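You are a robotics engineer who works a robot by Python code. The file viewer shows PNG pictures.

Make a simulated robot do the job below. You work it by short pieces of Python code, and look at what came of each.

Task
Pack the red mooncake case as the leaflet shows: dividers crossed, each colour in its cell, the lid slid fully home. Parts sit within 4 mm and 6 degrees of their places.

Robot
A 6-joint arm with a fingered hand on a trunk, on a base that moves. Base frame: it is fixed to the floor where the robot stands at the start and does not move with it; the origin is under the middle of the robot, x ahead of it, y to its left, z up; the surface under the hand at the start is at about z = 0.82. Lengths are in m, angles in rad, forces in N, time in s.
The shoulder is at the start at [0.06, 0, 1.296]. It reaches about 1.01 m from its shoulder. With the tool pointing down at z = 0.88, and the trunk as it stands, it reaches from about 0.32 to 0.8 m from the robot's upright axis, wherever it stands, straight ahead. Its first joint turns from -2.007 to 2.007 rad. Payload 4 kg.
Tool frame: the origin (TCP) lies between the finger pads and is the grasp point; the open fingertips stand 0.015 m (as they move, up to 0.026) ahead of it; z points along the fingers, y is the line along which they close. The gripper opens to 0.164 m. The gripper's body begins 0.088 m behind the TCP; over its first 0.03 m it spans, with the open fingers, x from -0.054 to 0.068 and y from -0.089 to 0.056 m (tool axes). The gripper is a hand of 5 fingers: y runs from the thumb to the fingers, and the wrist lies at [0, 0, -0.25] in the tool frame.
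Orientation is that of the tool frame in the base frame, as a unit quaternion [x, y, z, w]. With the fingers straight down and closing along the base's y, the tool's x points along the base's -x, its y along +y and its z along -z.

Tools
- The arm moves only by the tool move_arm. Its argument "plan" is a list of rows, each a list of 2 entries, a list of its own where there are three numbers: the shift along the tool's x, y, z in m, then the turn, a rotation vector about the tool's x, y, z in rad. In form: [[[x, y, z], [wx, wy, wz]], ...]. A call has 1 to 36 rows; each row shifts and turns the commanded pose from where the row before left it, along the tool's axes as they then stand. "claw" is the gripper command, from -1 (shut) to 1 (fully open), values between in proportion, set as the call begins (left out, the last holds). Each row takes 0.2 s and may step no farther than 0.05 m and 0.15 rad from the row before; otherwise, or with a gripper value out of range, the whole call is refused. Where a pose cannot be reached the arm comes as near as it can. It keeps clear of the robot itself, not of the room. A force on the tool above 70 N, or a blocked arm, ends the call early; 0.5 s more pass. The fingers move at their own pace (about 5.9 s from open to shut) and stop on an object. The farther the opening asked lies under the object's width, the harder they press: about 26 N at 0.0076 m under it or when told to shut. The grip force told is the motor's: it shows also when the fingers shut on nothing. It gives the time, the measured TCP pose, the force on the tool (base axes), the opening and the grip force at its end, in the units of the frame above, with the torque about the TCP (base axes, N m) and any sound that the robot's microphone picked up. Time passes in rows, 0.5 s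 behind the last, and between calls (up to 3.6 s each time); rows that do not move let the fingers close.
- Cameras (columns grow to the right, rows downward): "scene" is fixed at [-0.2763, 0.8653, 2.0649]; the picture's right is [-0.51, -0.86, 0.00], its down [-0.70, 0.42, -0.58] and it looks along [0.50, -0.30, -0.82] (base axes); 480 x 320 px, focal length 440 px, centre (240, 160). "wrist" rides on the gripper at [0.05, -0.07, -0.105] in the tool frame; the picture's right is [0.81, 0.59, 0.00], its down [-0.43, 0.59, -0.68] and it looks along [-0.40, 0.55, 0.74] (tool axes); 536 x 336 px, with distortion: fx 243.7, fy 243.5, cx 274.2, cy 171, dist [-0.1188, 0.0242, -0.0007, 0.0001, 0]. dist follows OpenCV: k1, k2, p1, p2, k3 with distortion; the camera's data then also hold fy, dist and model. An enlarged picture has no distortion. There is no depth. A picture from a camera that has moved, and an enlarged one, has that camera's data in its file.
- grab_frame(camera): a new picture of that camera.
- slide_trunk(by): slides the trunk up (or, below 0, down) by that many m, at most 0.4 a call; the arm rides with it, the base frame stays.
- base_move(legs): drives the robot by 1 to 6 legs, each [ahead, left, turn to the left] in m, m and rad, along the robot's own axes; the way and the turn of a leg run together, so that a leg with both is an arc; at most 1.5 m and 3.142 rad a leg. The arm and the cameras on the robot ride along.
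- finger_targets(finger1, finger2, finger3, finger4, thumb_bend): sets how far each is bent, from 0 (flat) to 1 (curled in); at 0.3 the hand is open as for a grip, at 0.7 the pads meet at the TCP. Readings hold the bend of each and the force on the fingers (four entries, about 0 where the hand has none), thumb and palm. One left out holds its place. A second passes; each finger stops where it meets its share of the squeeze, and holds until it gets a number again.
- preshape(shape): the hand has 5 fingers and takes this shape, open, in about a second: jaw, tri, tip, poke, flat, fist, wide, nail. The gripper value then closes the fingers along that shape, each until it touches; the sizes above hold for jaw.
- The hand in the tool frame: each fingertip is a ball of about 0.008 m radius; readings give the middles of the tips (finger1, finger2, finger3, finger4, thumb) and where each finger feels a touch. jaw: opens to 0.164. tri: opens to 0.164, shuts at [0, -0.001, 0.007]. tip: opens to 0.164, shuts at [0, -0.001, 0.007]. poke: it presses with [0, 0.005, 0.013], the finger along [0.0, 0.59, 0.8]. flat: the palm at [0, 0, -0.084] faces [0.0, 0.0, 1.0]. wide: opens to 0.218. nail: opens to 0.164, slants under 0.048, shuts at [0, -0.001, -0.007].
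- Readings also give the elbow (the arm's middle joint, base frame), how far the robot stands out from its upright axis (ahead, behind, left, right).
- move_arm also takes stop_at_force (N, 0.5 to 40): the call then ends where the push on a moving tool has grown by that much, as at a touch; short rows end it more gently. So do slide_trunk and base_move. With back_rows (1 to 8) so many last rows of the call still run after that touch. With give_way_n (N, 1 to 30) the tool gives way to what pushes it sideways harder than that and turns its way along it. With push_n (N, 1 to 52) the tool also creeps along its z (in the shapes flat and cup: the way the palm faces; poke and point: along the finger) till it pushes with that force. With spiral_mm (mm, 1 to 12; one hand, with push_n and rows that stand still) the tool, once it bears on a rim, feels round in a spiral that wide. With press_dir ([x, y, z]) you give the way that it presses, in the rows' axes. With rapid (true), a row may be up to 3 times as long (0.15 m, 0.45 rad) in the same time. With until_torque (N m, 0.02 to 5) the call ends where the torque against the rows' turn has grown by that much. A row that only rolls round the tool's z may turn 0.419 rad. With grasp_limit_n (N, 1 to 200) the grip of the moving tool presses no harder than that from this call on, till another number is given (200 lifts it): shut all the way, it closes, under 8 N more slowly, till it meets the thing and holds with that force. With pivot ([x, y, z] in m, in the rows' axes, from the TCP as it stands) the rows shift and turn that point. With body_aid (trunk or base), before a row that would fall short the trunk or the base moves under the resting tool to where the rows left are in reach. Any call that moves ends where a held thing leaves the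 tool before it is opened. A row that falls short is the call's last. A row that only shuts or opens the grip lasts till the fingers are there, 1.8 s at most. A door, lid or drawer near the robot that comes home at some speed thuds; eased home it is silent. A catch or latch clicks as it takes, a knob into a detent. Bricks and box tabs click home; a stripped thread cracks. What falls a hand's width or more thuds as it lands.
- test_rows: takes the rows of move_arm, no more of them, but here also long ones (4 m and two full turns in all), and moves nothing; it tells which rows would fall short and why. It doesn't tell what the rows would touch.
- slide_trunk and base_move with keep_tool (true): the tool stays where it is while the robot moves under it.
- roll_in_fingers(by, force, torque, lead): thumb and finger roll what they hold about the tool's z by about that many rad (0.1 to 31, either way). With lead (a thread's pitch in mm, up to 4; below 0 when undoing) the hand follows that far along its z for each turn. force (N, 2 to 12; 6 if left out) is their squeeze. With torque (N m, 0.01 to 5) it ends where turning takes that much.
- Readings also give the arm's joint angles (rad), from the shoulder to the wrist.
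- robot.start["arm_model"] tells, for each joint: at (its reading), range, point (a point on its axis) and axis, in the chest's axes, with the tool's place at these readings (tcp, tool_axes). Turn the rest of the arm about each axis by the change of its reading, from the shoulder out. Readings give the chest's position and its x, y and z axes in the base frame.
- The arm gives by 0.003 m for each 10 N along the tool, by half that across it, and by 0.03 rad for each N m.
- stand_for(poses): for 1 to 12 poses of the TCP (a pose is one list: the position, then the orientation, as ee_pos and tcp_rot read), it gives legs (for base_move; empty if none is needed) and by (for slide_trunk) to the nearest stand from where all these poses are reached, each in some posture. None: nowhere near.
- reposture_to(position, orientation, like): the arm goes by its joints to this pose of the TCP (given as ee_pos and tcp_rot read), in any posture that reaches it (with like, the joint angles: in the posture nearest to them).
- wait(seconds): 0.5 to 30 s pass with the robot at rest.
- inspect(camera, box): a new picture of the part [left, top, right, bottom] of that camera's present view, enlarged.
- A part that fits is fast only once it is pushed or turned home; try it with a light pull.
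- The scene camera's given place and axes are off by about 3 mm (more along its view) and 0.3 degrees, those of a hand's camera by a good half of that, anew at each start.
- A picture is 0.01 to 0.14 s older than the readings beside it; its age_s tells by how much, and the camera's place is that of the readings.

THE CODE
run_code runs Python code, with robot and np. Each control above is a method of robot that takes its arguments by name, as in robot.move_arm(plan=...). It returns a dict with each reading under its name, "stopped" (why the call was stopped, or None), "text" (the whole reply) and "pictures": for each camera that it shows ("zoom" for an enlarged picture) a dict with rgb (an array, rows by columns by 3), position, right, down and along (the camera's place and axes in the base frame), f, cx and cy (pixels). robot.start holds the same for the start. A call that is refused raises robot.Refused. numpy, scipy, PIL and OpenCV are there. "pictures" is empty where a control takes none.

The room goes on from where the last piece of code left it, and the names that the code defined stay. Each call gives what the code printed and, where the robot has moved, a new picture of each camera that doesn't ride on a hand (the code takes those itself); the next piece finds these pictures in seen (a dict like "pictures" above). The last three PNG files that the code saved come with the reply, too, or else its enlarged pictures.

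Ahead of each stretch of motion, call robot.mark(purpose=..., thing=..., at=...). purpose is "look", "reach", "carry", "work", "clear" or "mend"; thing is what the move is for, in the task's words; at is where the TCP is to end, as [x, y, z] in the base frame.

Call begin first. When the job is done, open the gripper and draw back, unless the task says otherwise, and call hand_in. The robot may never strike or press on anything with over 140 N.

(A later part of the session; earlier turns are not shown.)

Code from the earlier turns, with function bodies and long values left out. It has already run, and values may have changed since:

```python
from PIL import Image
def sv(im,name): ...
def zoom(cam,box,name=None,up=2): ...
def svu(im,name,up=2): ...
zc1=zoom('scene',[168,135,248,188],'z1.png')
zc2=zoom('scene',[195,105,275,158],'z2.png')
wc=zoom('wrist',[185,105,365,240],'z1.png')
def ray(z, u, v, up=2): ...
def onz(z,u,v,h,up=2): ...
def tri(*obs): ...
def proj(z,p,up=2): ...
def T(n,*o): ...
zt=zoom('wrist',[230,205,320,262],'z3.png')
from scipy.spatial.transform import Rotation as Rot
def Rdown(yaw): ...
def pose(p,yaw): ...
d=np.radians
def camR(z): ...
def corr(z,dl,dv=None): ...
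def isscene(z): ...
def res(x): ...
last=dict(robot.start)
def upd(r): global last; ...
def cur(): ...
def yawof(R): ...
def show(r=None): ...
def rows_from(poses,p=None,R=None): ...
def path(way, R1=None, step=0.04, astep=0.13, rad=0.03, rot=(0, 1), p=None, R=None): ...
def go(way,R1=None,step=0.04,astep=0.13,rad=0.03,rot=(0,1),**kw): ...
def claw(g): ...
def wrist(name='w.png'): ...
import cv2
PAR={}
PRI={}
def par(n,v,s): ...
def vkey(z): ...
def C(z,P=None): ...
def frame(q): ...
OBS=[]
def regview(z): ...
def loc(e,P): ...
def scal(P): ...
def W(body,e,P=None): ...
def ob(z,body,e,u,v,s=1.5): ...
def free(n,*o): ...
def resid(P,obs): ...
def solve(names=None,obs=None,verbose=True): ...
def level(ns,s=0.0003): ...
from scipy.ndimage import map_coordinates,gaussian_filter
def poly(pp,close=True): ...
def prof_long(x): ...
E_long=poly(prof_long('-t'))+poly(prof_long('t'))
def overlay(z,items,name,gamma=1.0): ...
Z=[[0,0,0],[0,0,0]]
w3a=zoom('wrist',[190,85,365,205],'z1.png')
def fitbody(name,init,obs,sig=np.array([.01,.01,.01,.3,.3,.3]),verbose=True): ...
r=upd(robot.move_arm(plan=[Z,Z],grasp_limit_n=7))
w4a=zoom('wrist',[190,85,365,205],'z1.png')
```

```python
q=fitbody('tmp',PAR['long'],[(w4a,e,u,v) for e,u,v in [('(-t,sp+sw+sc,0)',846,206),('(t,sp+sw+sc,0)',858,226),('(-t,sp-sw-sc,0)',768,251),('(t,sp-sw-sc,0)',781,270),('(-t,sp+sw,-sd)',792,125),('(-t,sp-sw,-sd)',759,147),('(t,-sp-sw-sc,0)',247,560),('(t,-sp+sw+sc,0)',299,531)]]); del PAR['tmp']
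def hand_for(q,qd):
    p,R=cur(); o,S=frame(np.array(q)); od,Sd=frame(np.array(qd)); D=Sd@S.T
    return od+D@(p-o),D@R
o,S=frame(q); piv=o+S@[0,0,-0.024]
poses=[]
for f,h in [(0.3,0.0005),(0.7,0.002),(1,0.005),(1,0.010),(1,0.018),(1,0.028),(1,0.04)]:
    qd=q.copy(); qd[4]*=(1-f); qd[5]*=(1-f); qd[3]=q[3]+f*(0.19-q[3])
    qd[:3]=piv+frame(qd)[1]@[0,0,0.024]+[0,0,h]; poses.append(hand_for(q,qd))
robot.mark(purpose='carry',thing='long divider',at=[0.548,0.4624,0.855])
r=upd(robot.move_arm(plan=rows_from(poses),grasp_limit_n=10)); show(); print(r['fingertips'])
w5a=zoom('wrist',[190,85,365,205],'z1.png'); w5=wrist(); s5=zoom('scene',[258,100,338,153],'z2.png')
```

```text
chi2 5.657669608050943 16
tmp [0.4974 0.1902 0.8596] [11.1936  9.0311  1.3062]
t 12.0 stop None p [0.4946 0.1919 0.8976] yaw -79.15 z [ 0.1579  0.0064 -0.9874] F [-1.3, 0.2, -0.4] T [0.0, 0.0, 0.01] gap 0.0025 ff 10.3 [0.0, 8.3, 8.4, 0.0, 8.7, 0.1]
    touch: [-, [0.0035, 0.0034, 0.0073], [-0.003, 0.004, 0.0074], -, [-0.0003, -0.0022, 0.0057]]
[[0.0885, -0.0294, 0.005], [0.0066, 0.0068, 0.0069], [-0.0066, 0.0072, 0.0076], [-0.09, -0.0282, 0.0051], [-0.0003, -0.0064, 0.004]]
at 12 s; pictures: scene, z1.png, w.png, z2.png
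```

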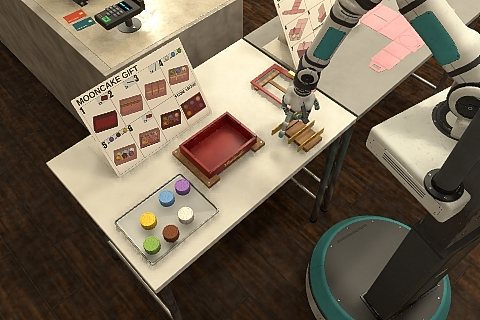

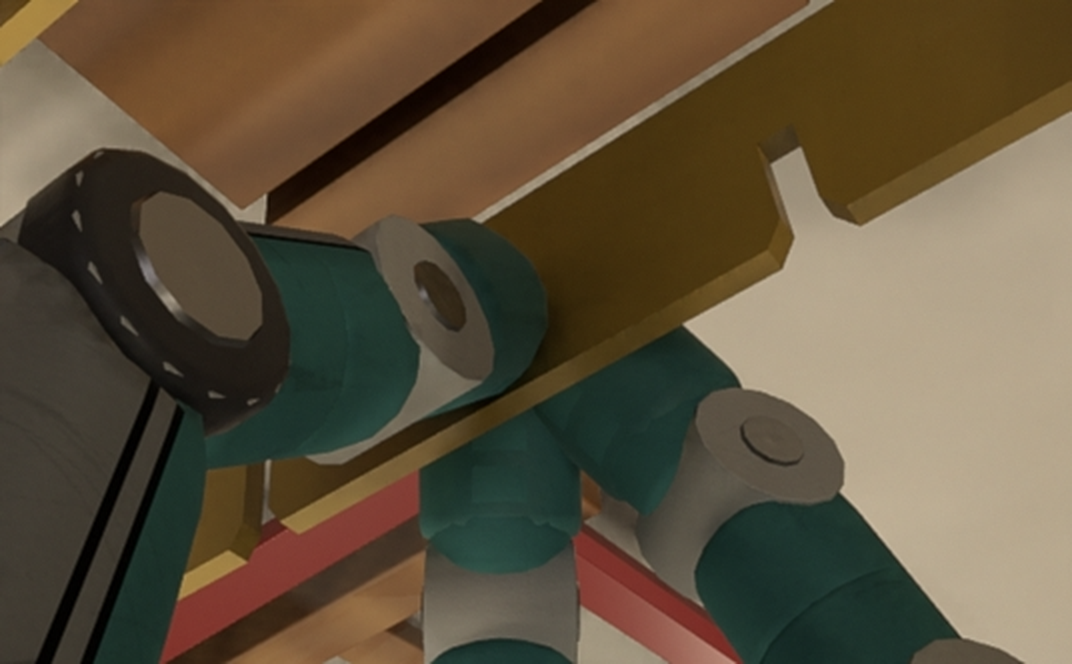

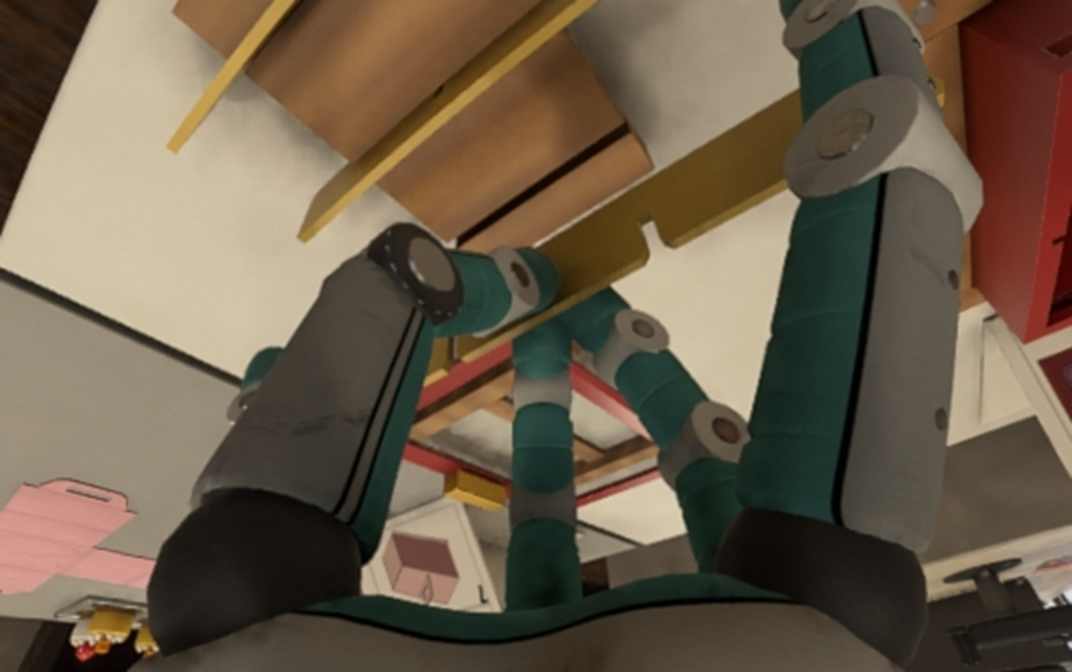

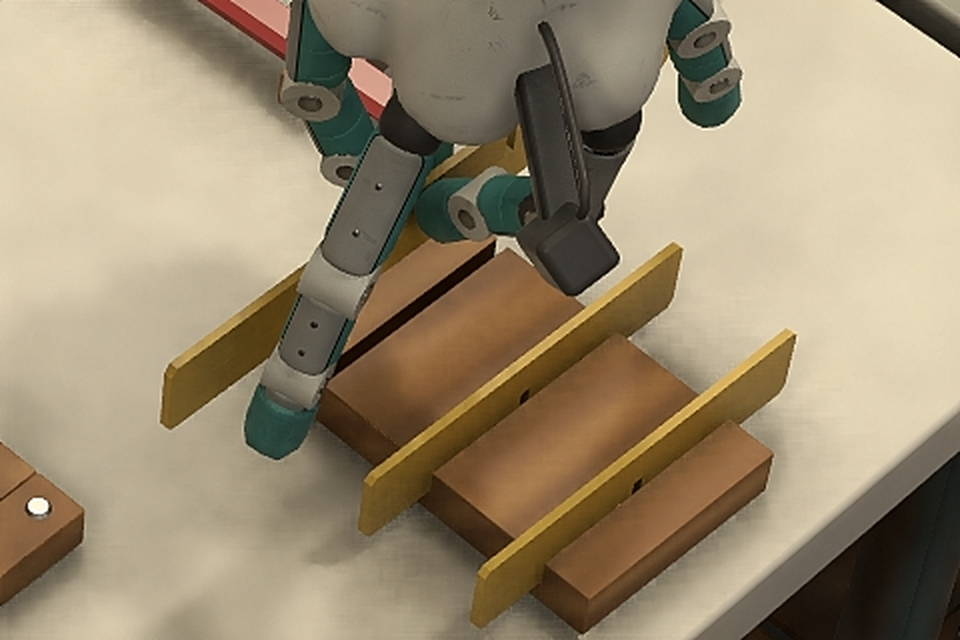

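```python
for n,v in dict(wa=0.01,wb=0.01,gw=0.0022,gd=0.005,hf=0.046,g1=0.004,g2=0.009,ld=0.005).items(): par(n,v,0.01)
for z,e,u,v in [(zc1,'(a-wa,b-wb,0)',177,127),(zc2,'(a-wa,wb-b,0)',382,106),(wc,'(a-wa,wb-b,0)',229,418),(zt,'(a-wa,b-wb,0)',675,287),(zt,'(a,b,0)',676,322),
 (zc2,'(a-wa,wb-b,-hf)',386,216),(zt,'(a-wa,b-wb,-hf)',667,93),(wc,'(a-wa,b-wb,-hf)',593,527),
 (zt,'(gw,b-wb+gd,0)',921,149),(zt,'(-gw,b-wb+gd,0)',936,141),(zt,'(gw,b-wb,0)',906,141),
 (zc2,'(gw,wb-b-gd,0)',544,221),(zc2,'(-gw,wb-b-gd,0)',553,228),(zc2,'(gw,wb-b,0)',534,228),(zc2,'(-gw,wb-b,0)',544,236),
 (zc2,'(-a,wb-b,0)',724,379),(zc1,'(-a,b-wb,0)',513,432),(wc,'(-a,wb-b,0)',447,201)]: ob(z,'case',e,u,v)
for k in PAR:
    if k[0]=='v': PRI[k]=(np.zeros(6),np.array([.0006]*3+[.002]*3))
solve()
def rect(x0,x1,y0,y1,z): return poly(['(%s,%s,%s)'%(x,y,z) for x,y in ((x0,y0),(x1,y0),(x1,y1),(x0,y1))])
E_case=poly(['(-a,b,0)','(a,b,0)','(a,-b,0)','(-a,-b,0)','(-a,wb-b,0)','(-gw,wb-b,0)','(-gw,wb-b-gd,0)','(gw,wb-b-gd,0)','(gw,wb-b,0)','(a-wa,wb-b,0)','(a-wa,b-wb,0)','(gw,b-wb,0)','(gw,b-wb+gd,0)','(-gw,b-wb+gd,0)','(-gw,b-wb,0)','(-a,b-wb,0)'])+rect('wa-a','a-wa','wb-b','b-wb','-hf')+rect('-a','wa-a','wb-b-ld','b-wb+ld','-g2')
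overlay(zc2,[('case',E_case)],'o1.png',0.7)
zc3=zoom('scene',[235,122,275,149],'z1.png')
svu((255*(zc3['rgb']/255.)**0.6).astype(np.uint8),'z1.png')
w5c=zoom('wrist',[440,0,536,140])
svu((255*(w5c['rgb']/255.)**0.6).astype(np.uint8),'z2.png')
```

```text
ds [-0.0005  0.0034  0.0003 -0.0032 -0.001   0.0032] +- [0.0025 0.0022 0.0041 0.0014 0.0017 0.0024]
dw [-0.0004  0.0008 -0.0006  0.0014  0.0001 -0.0007] +- [0.0007 0.0014 0.0016 0.0017 0.0021 0.0021]
v0.3346_0.1712_1.1937 [ 0.     -0.     -0.0002 -0.0005  0.0003  0.0015] +- [0.0006 0.0006 0.0005 0.0016 0.0017 0.0014]
v0.4200_0.2247_1.0241 [ 0.0004  0.0005  0.0005  0.0008 -0.0006 -0.0006] +- [0.0005 0.0005 0.0004 0.0016 0.0016 0.0013]
case [0.5478 0.4623 0.8757 0.2254 0.     0.    ] +- [0.0012 0.0012 0.0023 0.0026 0.0001 0.0001]
a [0.0759] +- [0.0003]
b [0.1101] +- [0.0004]
long [ 0.4974  0.1899  0.8566  0.1896  0.0089 -0.0007] +- [0.0008 0.0007 0.0022 0.0028 0.0064 0.0017]
L [0.1049] +- [0.0004]
H [0.0267] +- [0.0004]
t [0.0015] +- [0.]
c [0.0019] +- [0.0001]
sp [0.0344] +- [0.0001]
sw [0.0018] +- [0.0001]
sc [0.0022] +- [0.0001]
sd [0.0138] +- [0.0002]
v0.4207_0.2272_0.9620 [-0.0004 -0.0005 -0.0002 -0.0009  0.0007 -0.0007] +- [0.0005 0.0005 0.0004 0.0017 0.0017 0.0014]
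s1 [ 0.4534  0.1811  0.8567  0.1934 -0.0062  0.0006] +- [0.0008 0.0007 0.0022 0.0047 0.0081 0.0019]
s2 [ 0.4094  0.1727  0.8567  0.189  -0.0038  0.0008] +- [0.0007 0.0007 0.0022 0.0035 0.0195 0.0019]
S [0.0669] +- [0.0003]
v0.4206_0.2272_0.9618 [-0. -0.  0.  0. -0.  0.] +- [0.0006 0.0006 0.0006 0.002  0.002  0.002 ]
v0.4206_0.2272_0.9622 [-0. -0.  0.  0. -0. -0.] +- [0.0006 0.0006 0.0006 0.002  0.002  0.002 ]
wa [0.0091] +- [0.0003]
wb [0.0084] +- [0.0002]
gw [0.002] +- [0.0002]
gd [0.0038] +- [0.0003]
hf [0.0493] +- [0.0004]
g1 [0.004] +- [0.01]
g2 [0.009] +- [0.01]
ld [0.005] +- [0.01]
  big False long (-t,sp+sw,-sc) [223. 529.] [-0.3  5.3]
chi2 128.4809758729853 239
at 12 s; pictures: o1.png, z1.png, z2.png
```

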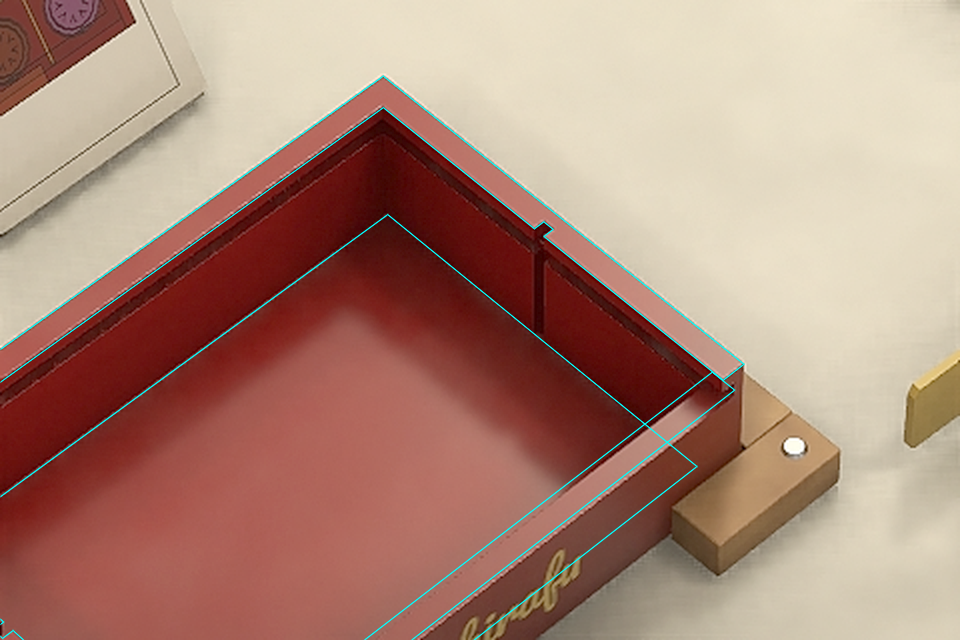

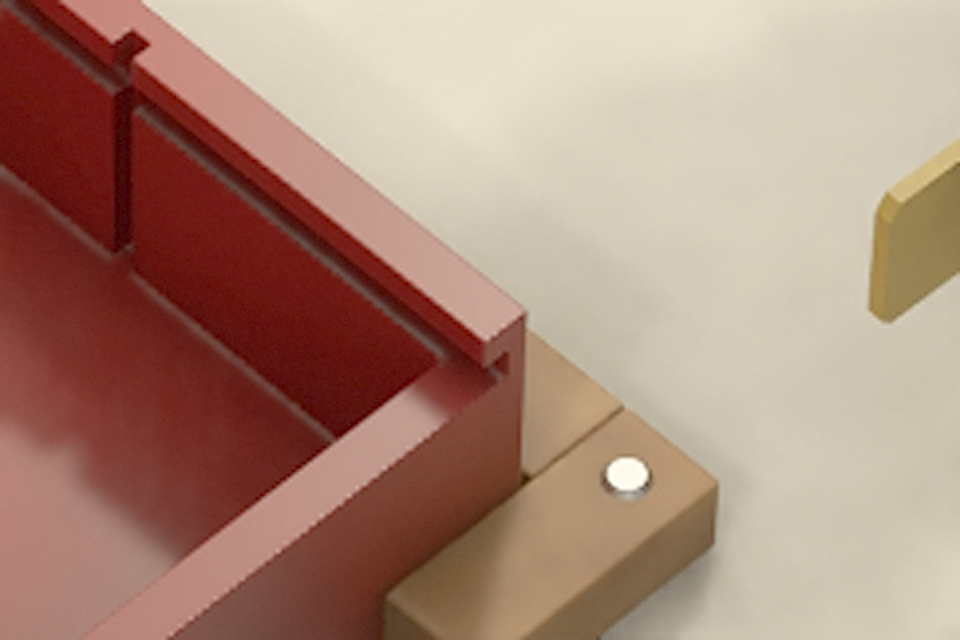

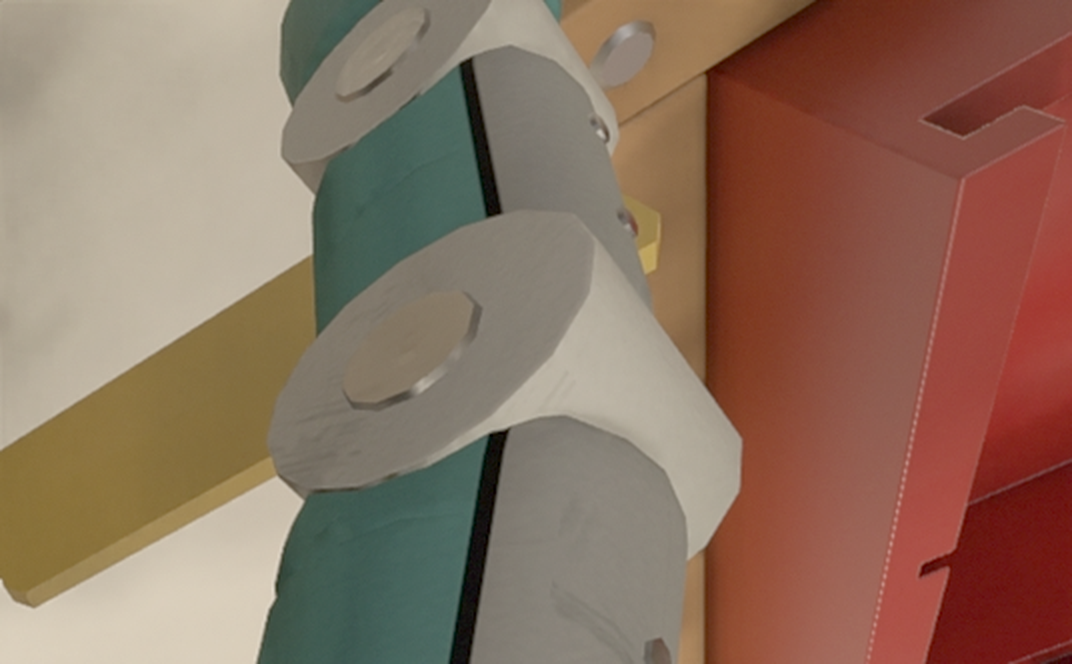

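```python
for e,u,v in [('(-a,-b,0)',962,180),('(-a,wb-b,0)',1064,122),('(-a,wb-b,-g1)',1023,106),('(-a,wb-b-ld,-g1)',963,138),('(-a,wb-b-ld,-g2)',922,119),('(-gw,wb-b-gd,0)',922,563),('(gw,wb-b-gd,0)',919,578),('(-gw,wb-b,0)',954,551),('(gw,wb-b,0)',949,567)]: ob(w5c,'case',e,u,v)
free('p_sFR',(w5c,622,59))
solve(verbose=False); print({k:PAR[k] for k in 'case a b wa wb gw gd hf g1 g2 ld'.split()},PAR[vkey(w5c)])
q=fitbody('tmp',[0.495,0.191,0.9,0.19,0,0],[(w5a,e,u,v) for e,u,v in [('(-t,sp+sw+sc,0)',846,204),('(t,sp+sw+sc,0)',860,225),('(-t,sp-sw-sc,0)',768,250),('(t,sp-sw-sc,0)',782,268),('(-t,sp+sw,-sd)',791,124),('(-t,sp-sw,-sd)',758,145),('(t,-sp-sw-sc,0)',248,561),('(t,-sp+sw+sc,0)',299,532)]]+[(w5c,'(-t,L,-c)',661,213),(w5c,'(t,L-c,0)',655,269),(s5,'(t,L-c,0)',169,362),(s5,'(-t,L-c,-H)',170,430)]); del PAR['tmp']
cs=PAR['case']
ph,Rh=hand_for(q,[cs[0],cs[1],cs[2]+0.027+0.012,cs[3],0,0]); print(ph,Rh)
p,R=cur()
r=go([p+[0,0.005,0.04],ph+[0,-0.005,0.025],ph],Rh,step=0.035,rad=0.04); print(r['fingertips'])
w6=wrist(); s6=zoom('scene',[175,100,275,167],'z2.png')
```

```text
big False long (-t,sp+sw,-sc) [223. 529.] [-0.4  5.3]
chi2 139.29917762494478 259
{'case': array([0.5477, 0.4625, 0.8744, 0.2247, 0.    , 0.    ]), 'a': array([0.0761]), 'b': array([0.1102]), 'wa': array([0.0092]), 'wb': array([0.0085]), 'gw': array([0.002]), 'gd': array([0.0038]), 'hf': array([0.0494]), 'g1': array([0.0053]), 'g2': array([0.0114]), 'ld': array([0.0048])} [ 0.0002  0.0001  0.0001  0.0001 -0.0004  0.0003]
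  big False tmp (-t,L,-c) [661. 213.] [2.6 5.2]
chi2 27.623021191648945 24
tmp [0.494  0.1905 0.8964] [10.8686  0.1938 -0.5011]
[0.5483 0.4639 0.9146] [[-0.2188  0.9627  0.159 ]
 [ 0.9757  0.2183  0.021 ]
 [-0.0144  0.1597 -0.9871]]
12 rows t 14.9 stop None p [0.5476 0.4625 0.9151] yaw -77.48 z [ 0.1619  0.0234 -0.9865] F [0.4, 0.2, 0.6] T [0.02, 0.01, -0.03] gap 0.0025 ff 9.9 [0.0, 8.4, 8.5, 0.0, 8.7, 0.0]
    touch: [-, [0.0028, 0.0048, 0.0071], [-0.0032, 0.0042, 0.007], -, [0.0004, -0.002, 0.005]]
[[0.0885, -0.0294, 0.005], [0.0066, 0.0068, 0.0069], [-0.0066, 0.0072, 0.0076], [-0.09, -0.0282, 0.0051], [-0.0003, -0.0064, 0.004]]
at 15 s; pictures: scene, w.png, z2.png
```

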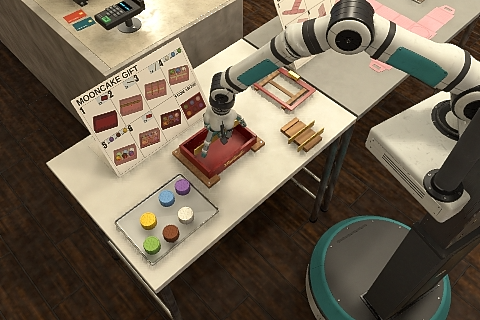

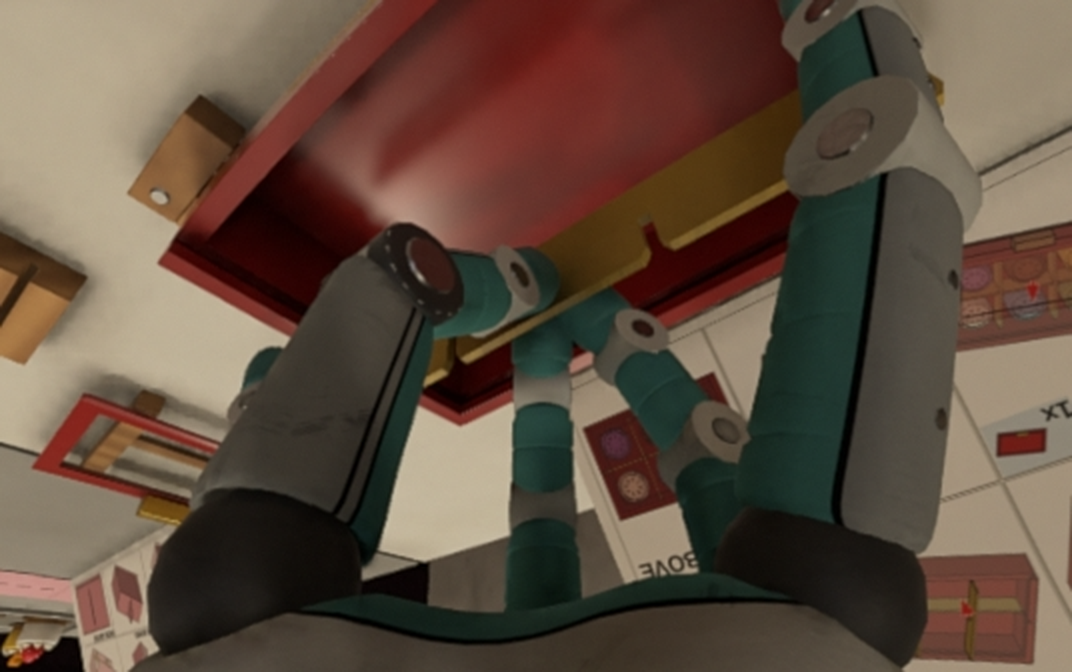

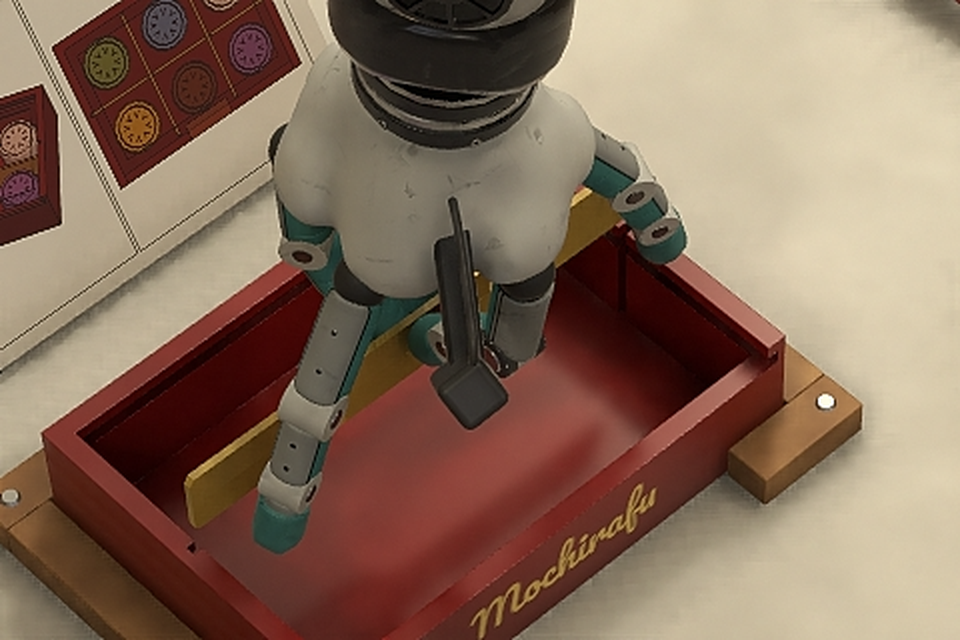

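```python
def findedges(z,body,E,search=8,thr=2.0,sig=1.0,minn=6,step=6,trim=6,maskf=None):
    # picture coordinates are those of the 2x picture
    regview(z); c=C(z); P=scal(dict(PAR))
    im=255*(z['rgb'].astype(float)/255)**0.7
    gx=np.stack([gaussian_filter(im[...,k],0.9,order=(0,1)) for k in range(3)]); gy=np.stack([gaussian_filter(im[...,k],0.9,order=(1,0)) for k in range(3)])
    Hh,Ww=im.shape[:2]; out=[]; rng=np.random.default_rng(0)
    for e in E:
        A3,B3=W(body,e[0],P),W(body,e[1],P)
        if min((A3-c['position'])@c['along'],(B3-c['position'])@c['along'])<0.005: continue
        A,B=proj(c,A3),proj(c,B3); Ln=np.linalg.norm(B-A)
        if Ln<2*trim+minn*2: continue
        t=(B-A)/Ln; n=np.array([-t[1],t[0]]); ss=np.arange(trim,Ln-trim,min(step,(Ln-2*trim)/(minn+2))); Q=A+ss[:,None]*t
        k=(Q[:,0]>search+4)&(Q[:,0]<2*Ww-search-4)&(Q[:,1]>search+4)&(Q[:,1]<2*Hh-search-4); Q=Q[k];ss=ss[k]
        if maskf is not None and len(Q): k=maskf(Q); Q=Q[k]; ss=ss[k]
        if len(Q)<minn: continue
        off=np.arange(-search,search+.01,0.25); X=(Q[:,None,:]+off[None,:,None]*n+0.5)/2-0.5
        G=np.array([[map_coordinates(g[k],[X[...,1],X[...,0]],order=3) for k in range(3)] for g in (gx,gy)])
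        gn=np.linalg.norm(G[0]*n[0]+G[1]*n[1],axis=0); gt=np.linalg.norm(G[0]*t[0]+G[1]*t[1],axis=0)
        i=gn.argmax(1); ar=np.arange(len(i)); ok=(i>0)&(i<len(off)-1)&(gn[ar,i]>thr)&(gt[ar,i]<0.3*gn[ar,i])
        if ok.sum()<minn: continue
        s_,o_=ss[ok],off[i][ok]; best=None
        for _ in range(80):
            a_,b_=rng.choice(len(s_),2,replace=False); m=(o_[a_]-o_[b_])/(s_[a_]-s_[b_])
            if abs(m)>0.05: continue
            inl=np.abs(o_-o_[a_]-m*(s_-s_[a_]))<0.9
            if best is None or inl.sum()>best.sum(): best=inl
        if best is None or best.sum()<minn: continue
        pts_=A+s_[best,None]*t+o_[best,None]*n
        out.append((z,body,e,pts_,sig*np.sqrt(max(1,len(pts_)/6))))
    return out
def ovl(z,items,O,name,gamma=0.7):
    overlay(z,items,name,gamma); im=np.array(Image.open(name))
    for o in O:
        if o[0] is z:
            for p in o[3].reshape(-1,2): cv2.circle(im,(int(round(p[0])),int(round(p[1]))),2,(255,255,0),-1)
    Image.fromarray(im).save(name)
M_case=poly(['(-a,b,0)','(a,b,0)','(a,-b,0)','(-a,-b,0)','(-a,wb-b,0)','(a-wa,wb-b,0)','(a-wa,b-wb,0)','(-a,b-wb,0)'])+[('(-a,wb-b,-g2)','(-a,b-wb,-g2)'),('(wa-a,wb-b,-g2)','(wa-a,b-wb,-g2)')]
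M_long=[('(t,L,0)','(t,-L,0)'),('(-t,L,0)','(-t,-L,0)'),('(-t,L,-H)','(-t,-L,-H)')]
M_long_w=M_long+[('(-t,sp+sw,-sc)','(-t,sp+sw,-sd)'),('(t,sp-sw,-sc)','(t,sp-sw,-sd)')]
w6a=zoom('wrist',[190,85,365,205]); w6b=zoom('wrist',[60,0,260,170]); w6c=zoom('wrist',[300,10,490,170]); w6d=zoom('wrist',[190,150,310,225])
s6a=zoom('scene',[168,135,248,188]); s6b=zoom('scene',[195,105,275,158])
par('held',[cs[0],cs[1],cs[2]+0.039,cs[3],0,0],np.array([.01,.01,.01,.1,.1,.1]))
hp=[(w6a,e,u,v) for e,u,v in [('(-t,sp+sw+sc,0)',846,204),('(t,sp+sw+sc,0)',860,225),('(-t,sp-sw-sc,0)',768,250),('(t,sp-sw-sc,0)',782,268),('(-t,sp+sw,-sd)',791,124),('(-t,sp-sw,-sd)',758,145),('(t,-sp-sw-sc,0)',248,561),('(t,-sp+sw+sc,0)',299,532)]]
fitbody('held',PAR['held'],hp)
overlay(w6a,[('case',E_case),('held',E_long)],'o1.png',0.7);overlay(w6b,[('case',E_case)],'o2.png',0.7);overlay(s6a,[('case',E_case),('held',E_long)],'o3.png',0.7)
```

```text
chi2 1.8983907865463765 16
held [0.5451 0.4622 0.9154] [12.6329  0.3423  0.1667]
at 15 s; pictures: o1.png, o2.png, o3.png
```

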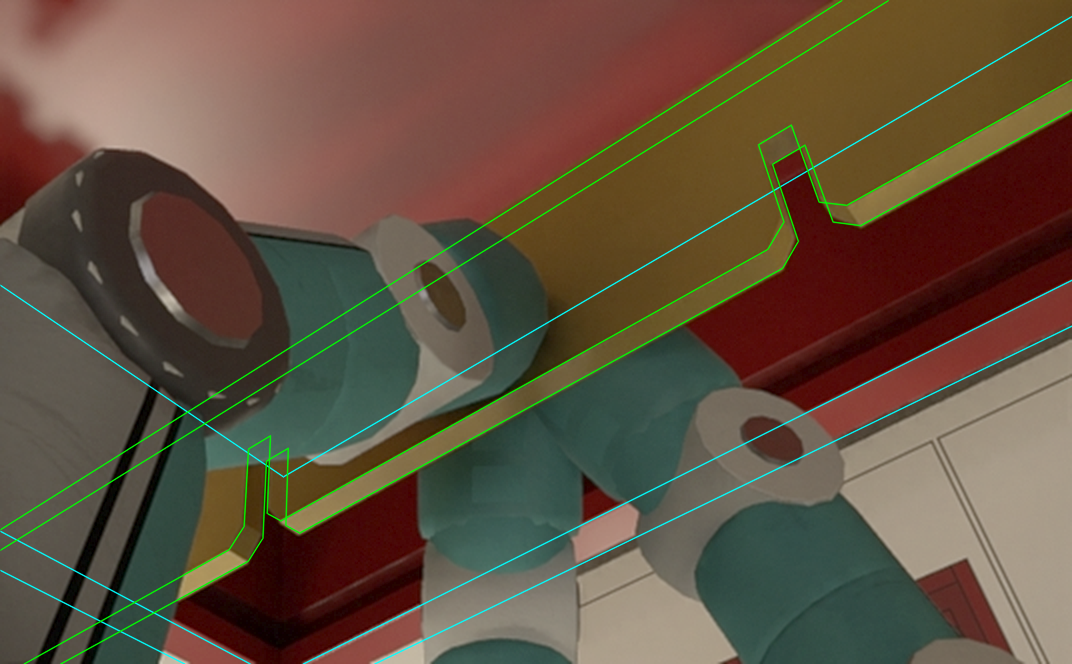

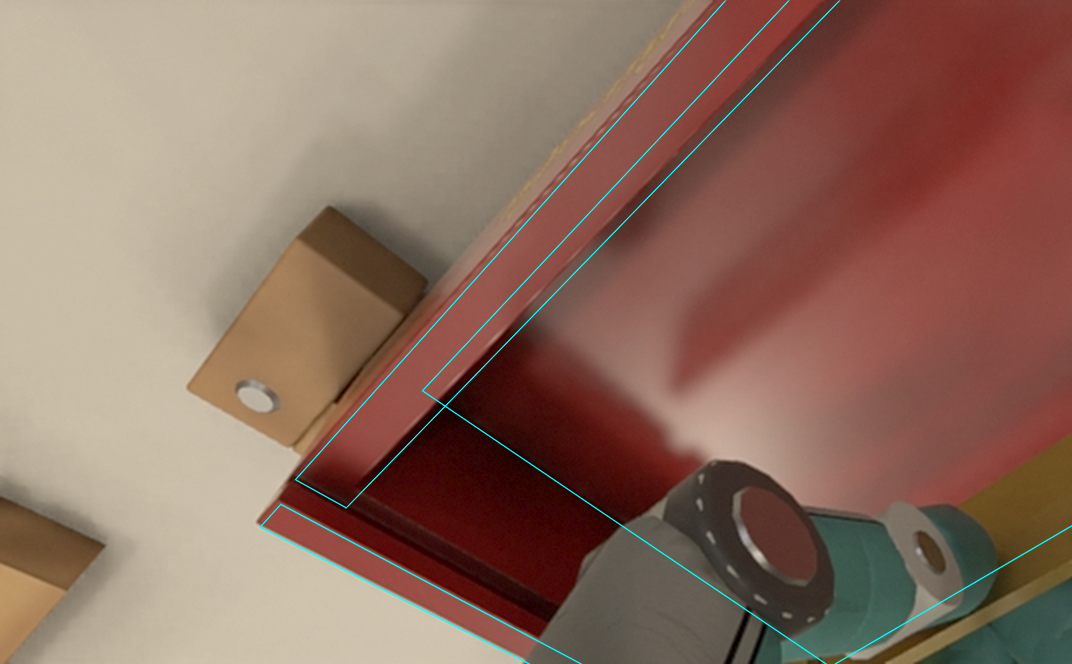

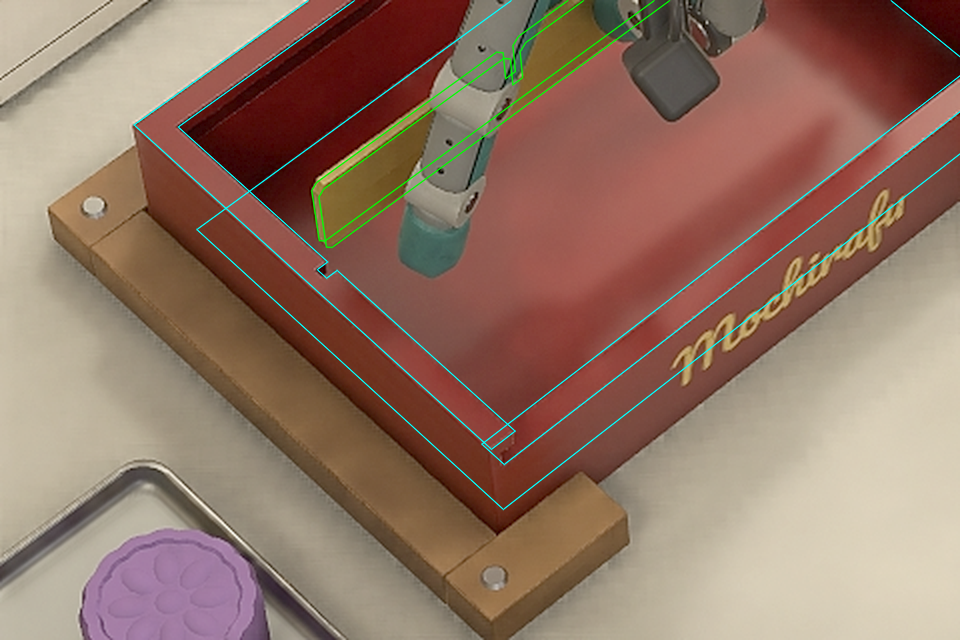

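```python
ob(w6b,'case','(-a,-b,0)',256,523); ob(w6b,'case','(-a,wb-b,0)',276,501); free('p_sFR',(w6b,255,398))
for z,e,u,v in hp: ob(z,'held',e,u,v)
solve(verbose=False)
top=M_case[:3]+M_case[4:7]
def addcase(zs,search=7):
    O=[]
    for z in zs: O+=findedges(z,'case',top+(M_case[8:] if isscene(z) else M_case[9:]),search=search)
    return O
O1=addcase([zc1,zc2,wc,zt,w5c,w6a,w6b,w6c,w6d])
O2=findedges(w6a,'held',M_long,6)+findedges(w6c,'held',M_long,5)
Ms=[M_long[0],M_long[2],('(t,L,-c)','(t,L,c-H)'),('(-t,-L,-c)','(-t,-L,c-H)')]
O3=findedges(s6a,'held',Ms,5)+findedges(s6b,'held',Ms,5)
OBS+=O1+O2+O3; solve(verbose=False)
def rel(b,ref='case'):
    o,R=frame(PAR[ref]);o2,R2=frame(PAR[b]); x=R.T@(o2-o); e=Rot.from_matrix(R.T@R2).as_euler('ZYX',degrees=True); print(b,'in',ref,'mm',(x*1000).round(2),'deg',e.round(2)); return x,e
rel('held'); print({k:PAR[k] for k in 'ds dw case a b wa wb gw gd hf g1 g2 ld L H t sp'.split()},PAR[vkey(w6a)])
it=[('case',E_case),('held',E_long)]
ovl(w6b,it,O1,'o1.png');ovl(s6a,it,O3,'o2.png');ovl(s6b,it,O3,'o3.png')
```

```text
big False long (-t,sp+sw,-sc) [223. 529.] [-0.3  5.3]
chi2 143.97810068359115 281
  big False long (-t,sp+sw,-sc) [223. 529.] [-0.4  5. ]
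  big False case (a-wa,wb-b,0) [229. 418.] [-4.5  0.8]
chi2 275.155167616745 3186
held in case mm [-1.86 -0.74 40.87] deg [-0.34  0.68  0.08]
{'ds': array([ 0.0029,  0.005 , -0.0006, -0.0032, -0.0035,  0.0015]), 'dw': array([ 0.    , -0.0003,  0.0003, -0.0002,  0.0024, -0.0025]), 'case': array([0.5472, 0.4634, 0.8745, 0.2277, 0.    , 0.    ]), 'a': array([0.0762]), 'b': array([0.1105]), 'wa': array([0.0088]), 'wb': array([0.0086]), 'gw': array([0.002]), 'gd': array([0.0039]), 'hf': array([0.0497]), 'g1': array([0.0057]), 'g2': array([0.0118]), 'ld': array([0.0049]), 'L': array([0.105]), 'H': array([0.0272]), 't': array([0.0016]), 'sp': array([0.0344])} [ 0.0003 -0.     -0.0002 -0.0007 -0.0001 -0.0003]
at 15 s; pictures: o1.png, o2.png, o3.png
```

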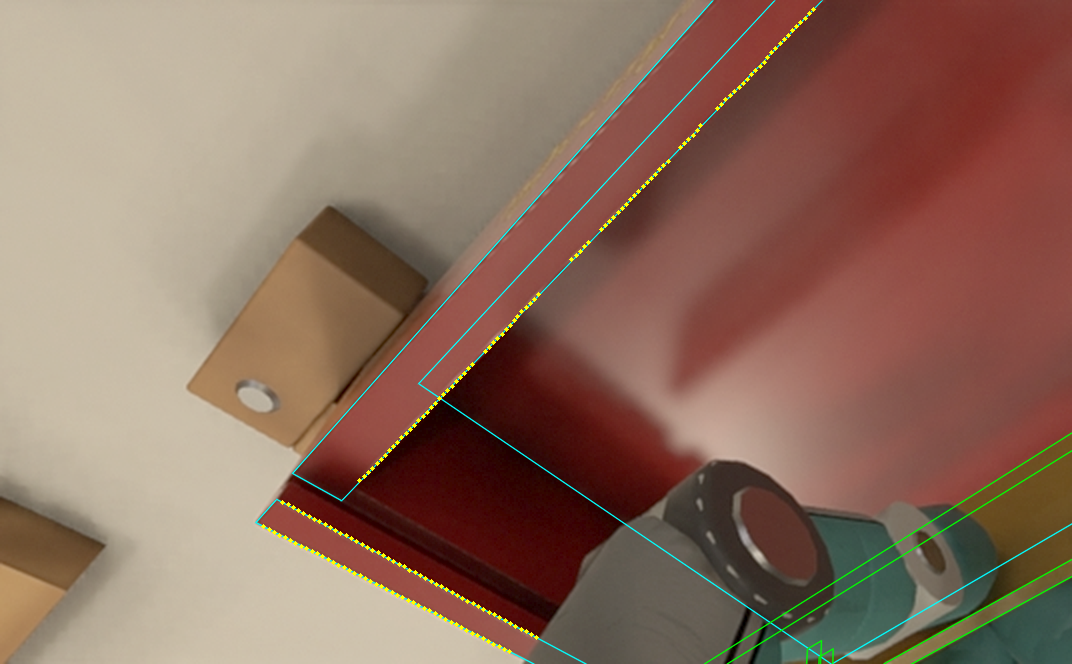

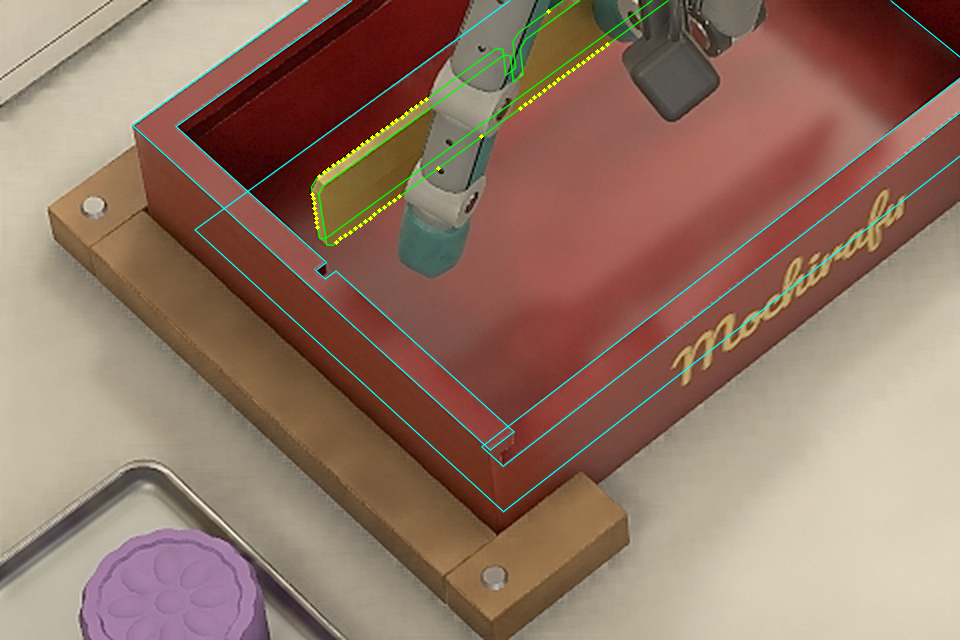

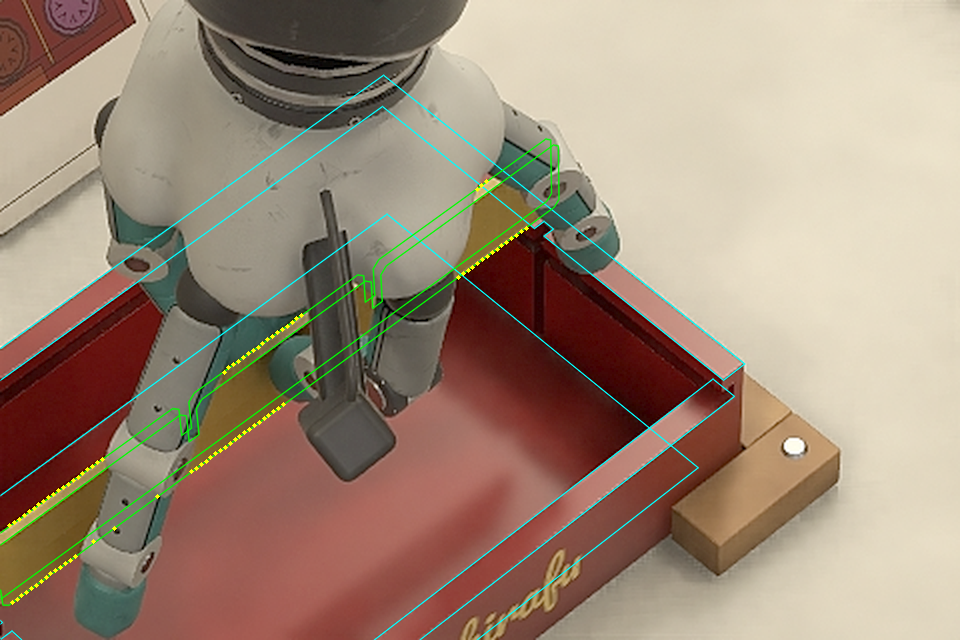

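```python
def incase(x,y,z,yaw=0,pitch=0,roll=0):
    o,R=frame(PAR['case']); return np.r_[o+R@[x,y,z],PAR['case'][3]+yaw,pitch,roll]
def tocam(b,z):
    c=C(z);R=camR(c);o,S=frame(PAR[b]);return R.T@(o-c['position']),R.T@S
def fromcam(h,z):
    c=C(z);R=camR(c);return np.r_[c['position']+R@h[0],Rot.from_matrix(R@h[1]).as_euler('ZYX')]
hc=tocam('held',w6a)
ph,Rh=hand_for(PAR['held'],incase(0,0,0.0272+0.0025))
r=go([ph],Rh,step=0.005)
def locate(ws,E=None,body='case',first=14):
    E=E or top+M_case[9:]
    for sr in (first,5):
        O=[]
        for z in ws: O+=findedges(z,body,E,search=sr)
        solve([vkey(ws[0])],O,False)
    print('view',PAR[vkey(ws[0])],len(O)); return O
def meas_long(name):
    ws=[zoom('wrist',b) for b in ([190,85,365,205],[60,0,260,170],[300,10,490,170],[190,150,310,225])]
    ss=[zoom('scene',[168,135,248,188]),zoom('scene',[195,105,275,158])]
    O1=locate(ws)
    par(name,fromcam(hc,ws[0]),np.array([.0005,.0005,.0005,.02,.02,.02]))
    O2=findedges(ws[0],name,M_long_w,5)+findedges(ws[2],name,M_long,5)
    O3=findedges(ss[0],name,Ms,5)+findedges(ss[1],name,Ms,5)
    rel(name)
    solve([vkey(ws[0]),name],O1+O2+O3,False); rel(name)
    return ws,ss,O1+O2+O3
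ws,ss,O=meas_long('held2')
it=[('case',E_case),('held2',E_long)]
ovl(ws[0],it,O,'o1.png');svu(ss[0]['rgb'],'o2.png');svu(ss[1]['rgb'],'o3.png')
```

```text
4 rows t 16.2 stop None p [0.5488 0.4661 0.9027] yaw -76.90 z [ 0.1713  0.0267 -0.9849] F [-0.3, -0.2, -0.1] T [-0.01, 0.03, 0.0] gap 0.0025 ff 10.0 [0.1, 8.8, 8.9, 0.0, 8.9, 0.0]
    touch: [-, [0.0023, 0.0043, 0.0063], [-0.0037, 0.0036, 0.0071], -, [-0.0002, -0.0017, 0.0047]]
chi2 31.71521368142109 485
chi2 34.925772440091706 572
view [-0.0013 -0.0004 -0.0002  0.0001  0.0018 -0.0003] 11
held2 in case mm [ 0.74  2.35 29.12] deg [0.1  0.12 0.01]
chi2 63.31348772445679 1369
held2 in case mm [ 0.2   2.36 29.76] deg [ 0.24 -0.1  -0.04]
at 16 s; pictures: scene, o1.png, o2.png, o3.png
```

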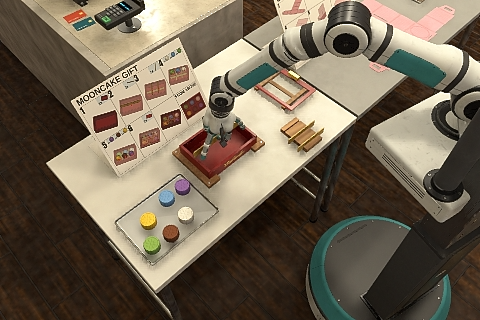

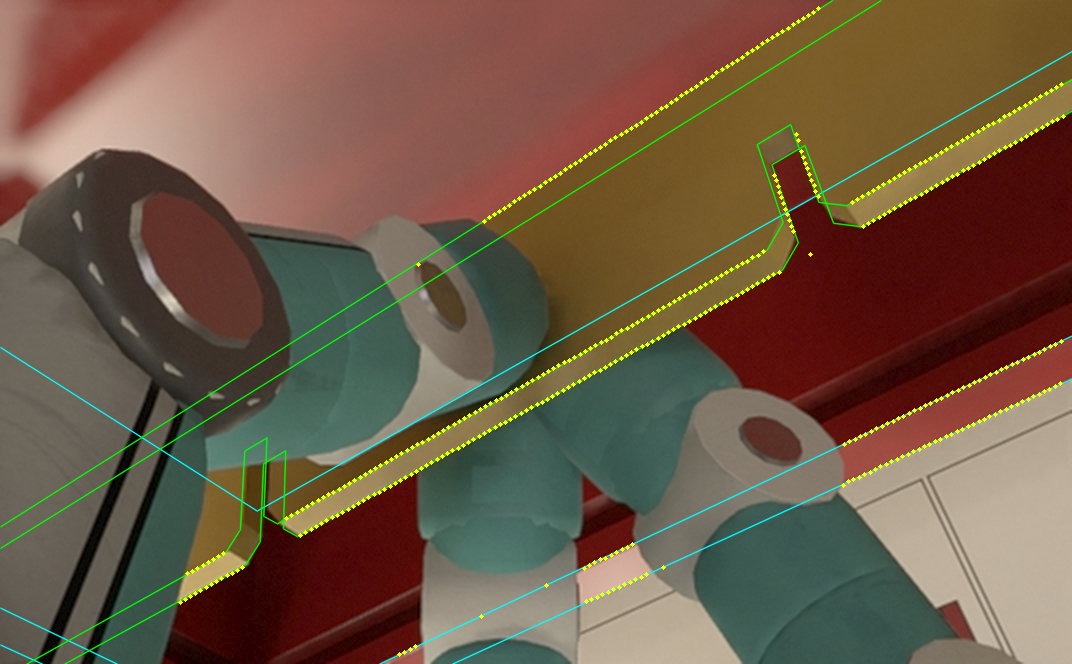

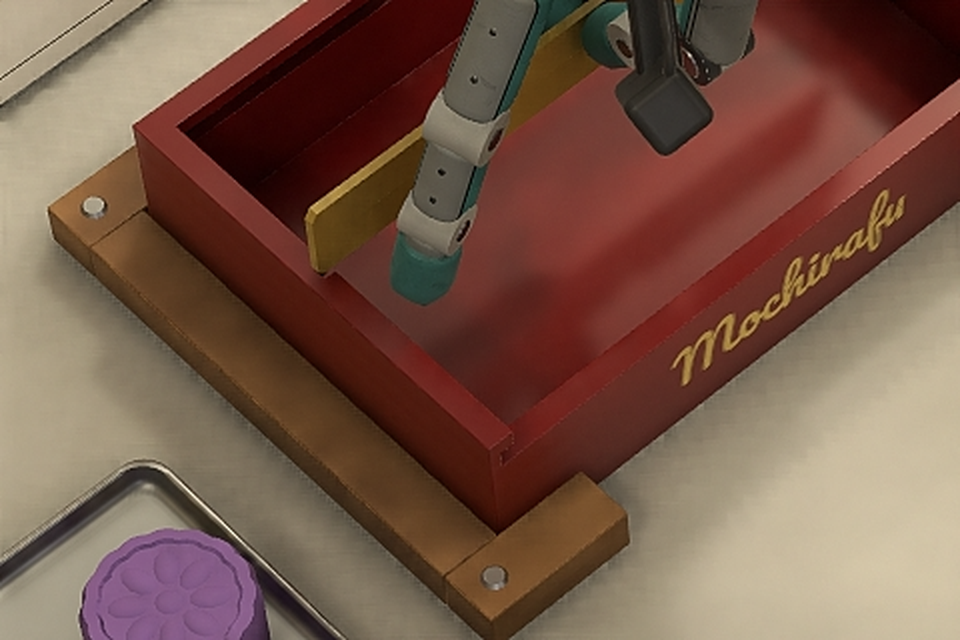

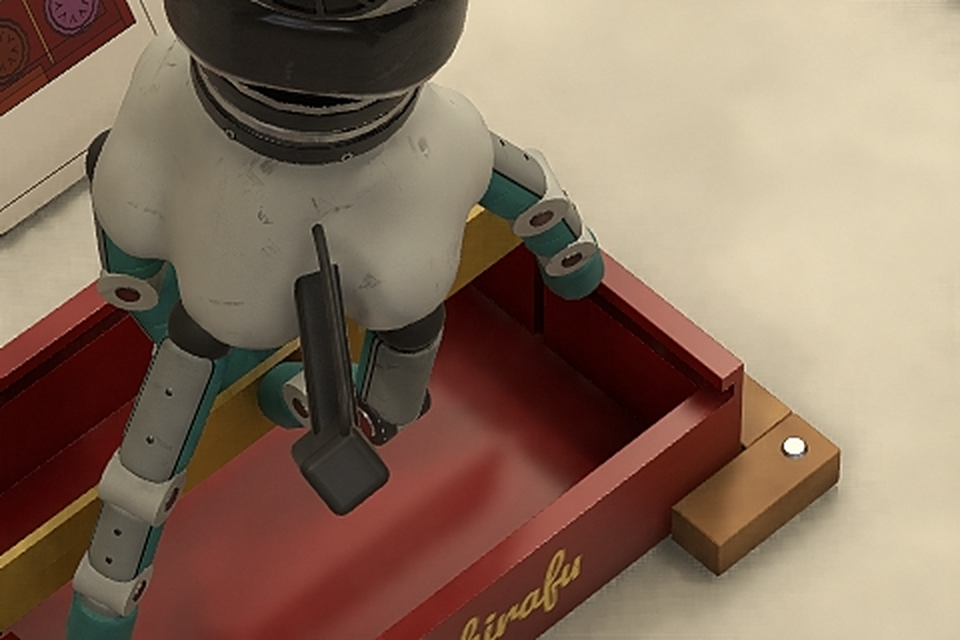

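```python
ph,Rh=hand_for(PAR['held2'],incase(-0.0001,0.0003,0.0272+0.0015,d(0.07)))
print(ph-cur()[0])
r=go([ph],Rh,step=0.002)
ws,ss,O=meas_long('held2')
```

```text
[ 0.0002 -0.0021 -0.0011]
2 rows t 17.0 stop None p [0.5497 0.4626 0.9027] yaw -76.90 z [ 0.1713  0.0267 -0.9849] F [-0.2, 0.5, -0.9] T [0.05, 0.0, -0.02] gap 0.0025 ff 9.1 [0.0, 9.5, 9.1, 0.0, 9.8, 0.0]
    touch: [-, [0.0028, 0.0039, 0.007], [-0.0029, 0.0046, 0.0072], -, [0.0001, -0.0014, 0.0047]]
chi2 19.438571519694428 547
chi2 19.07461650546813 566
view [ 0.0001 -0.0005 -0.0005  0.0007  0.0008 -0.0021] 11
held2 in case mm [ 0.42 -0.91 28.66] deg [0.18 0.07 0.07]
chi2 52.926437420520315 1288
held2 in case mm [ 0.05 -1.12 29.2 ] deg [-0.45 -0.35 -0.01]
at 17 s; pictures: scene, 074_zoom.png, 075_zoom.png, 076_zoom.png
```

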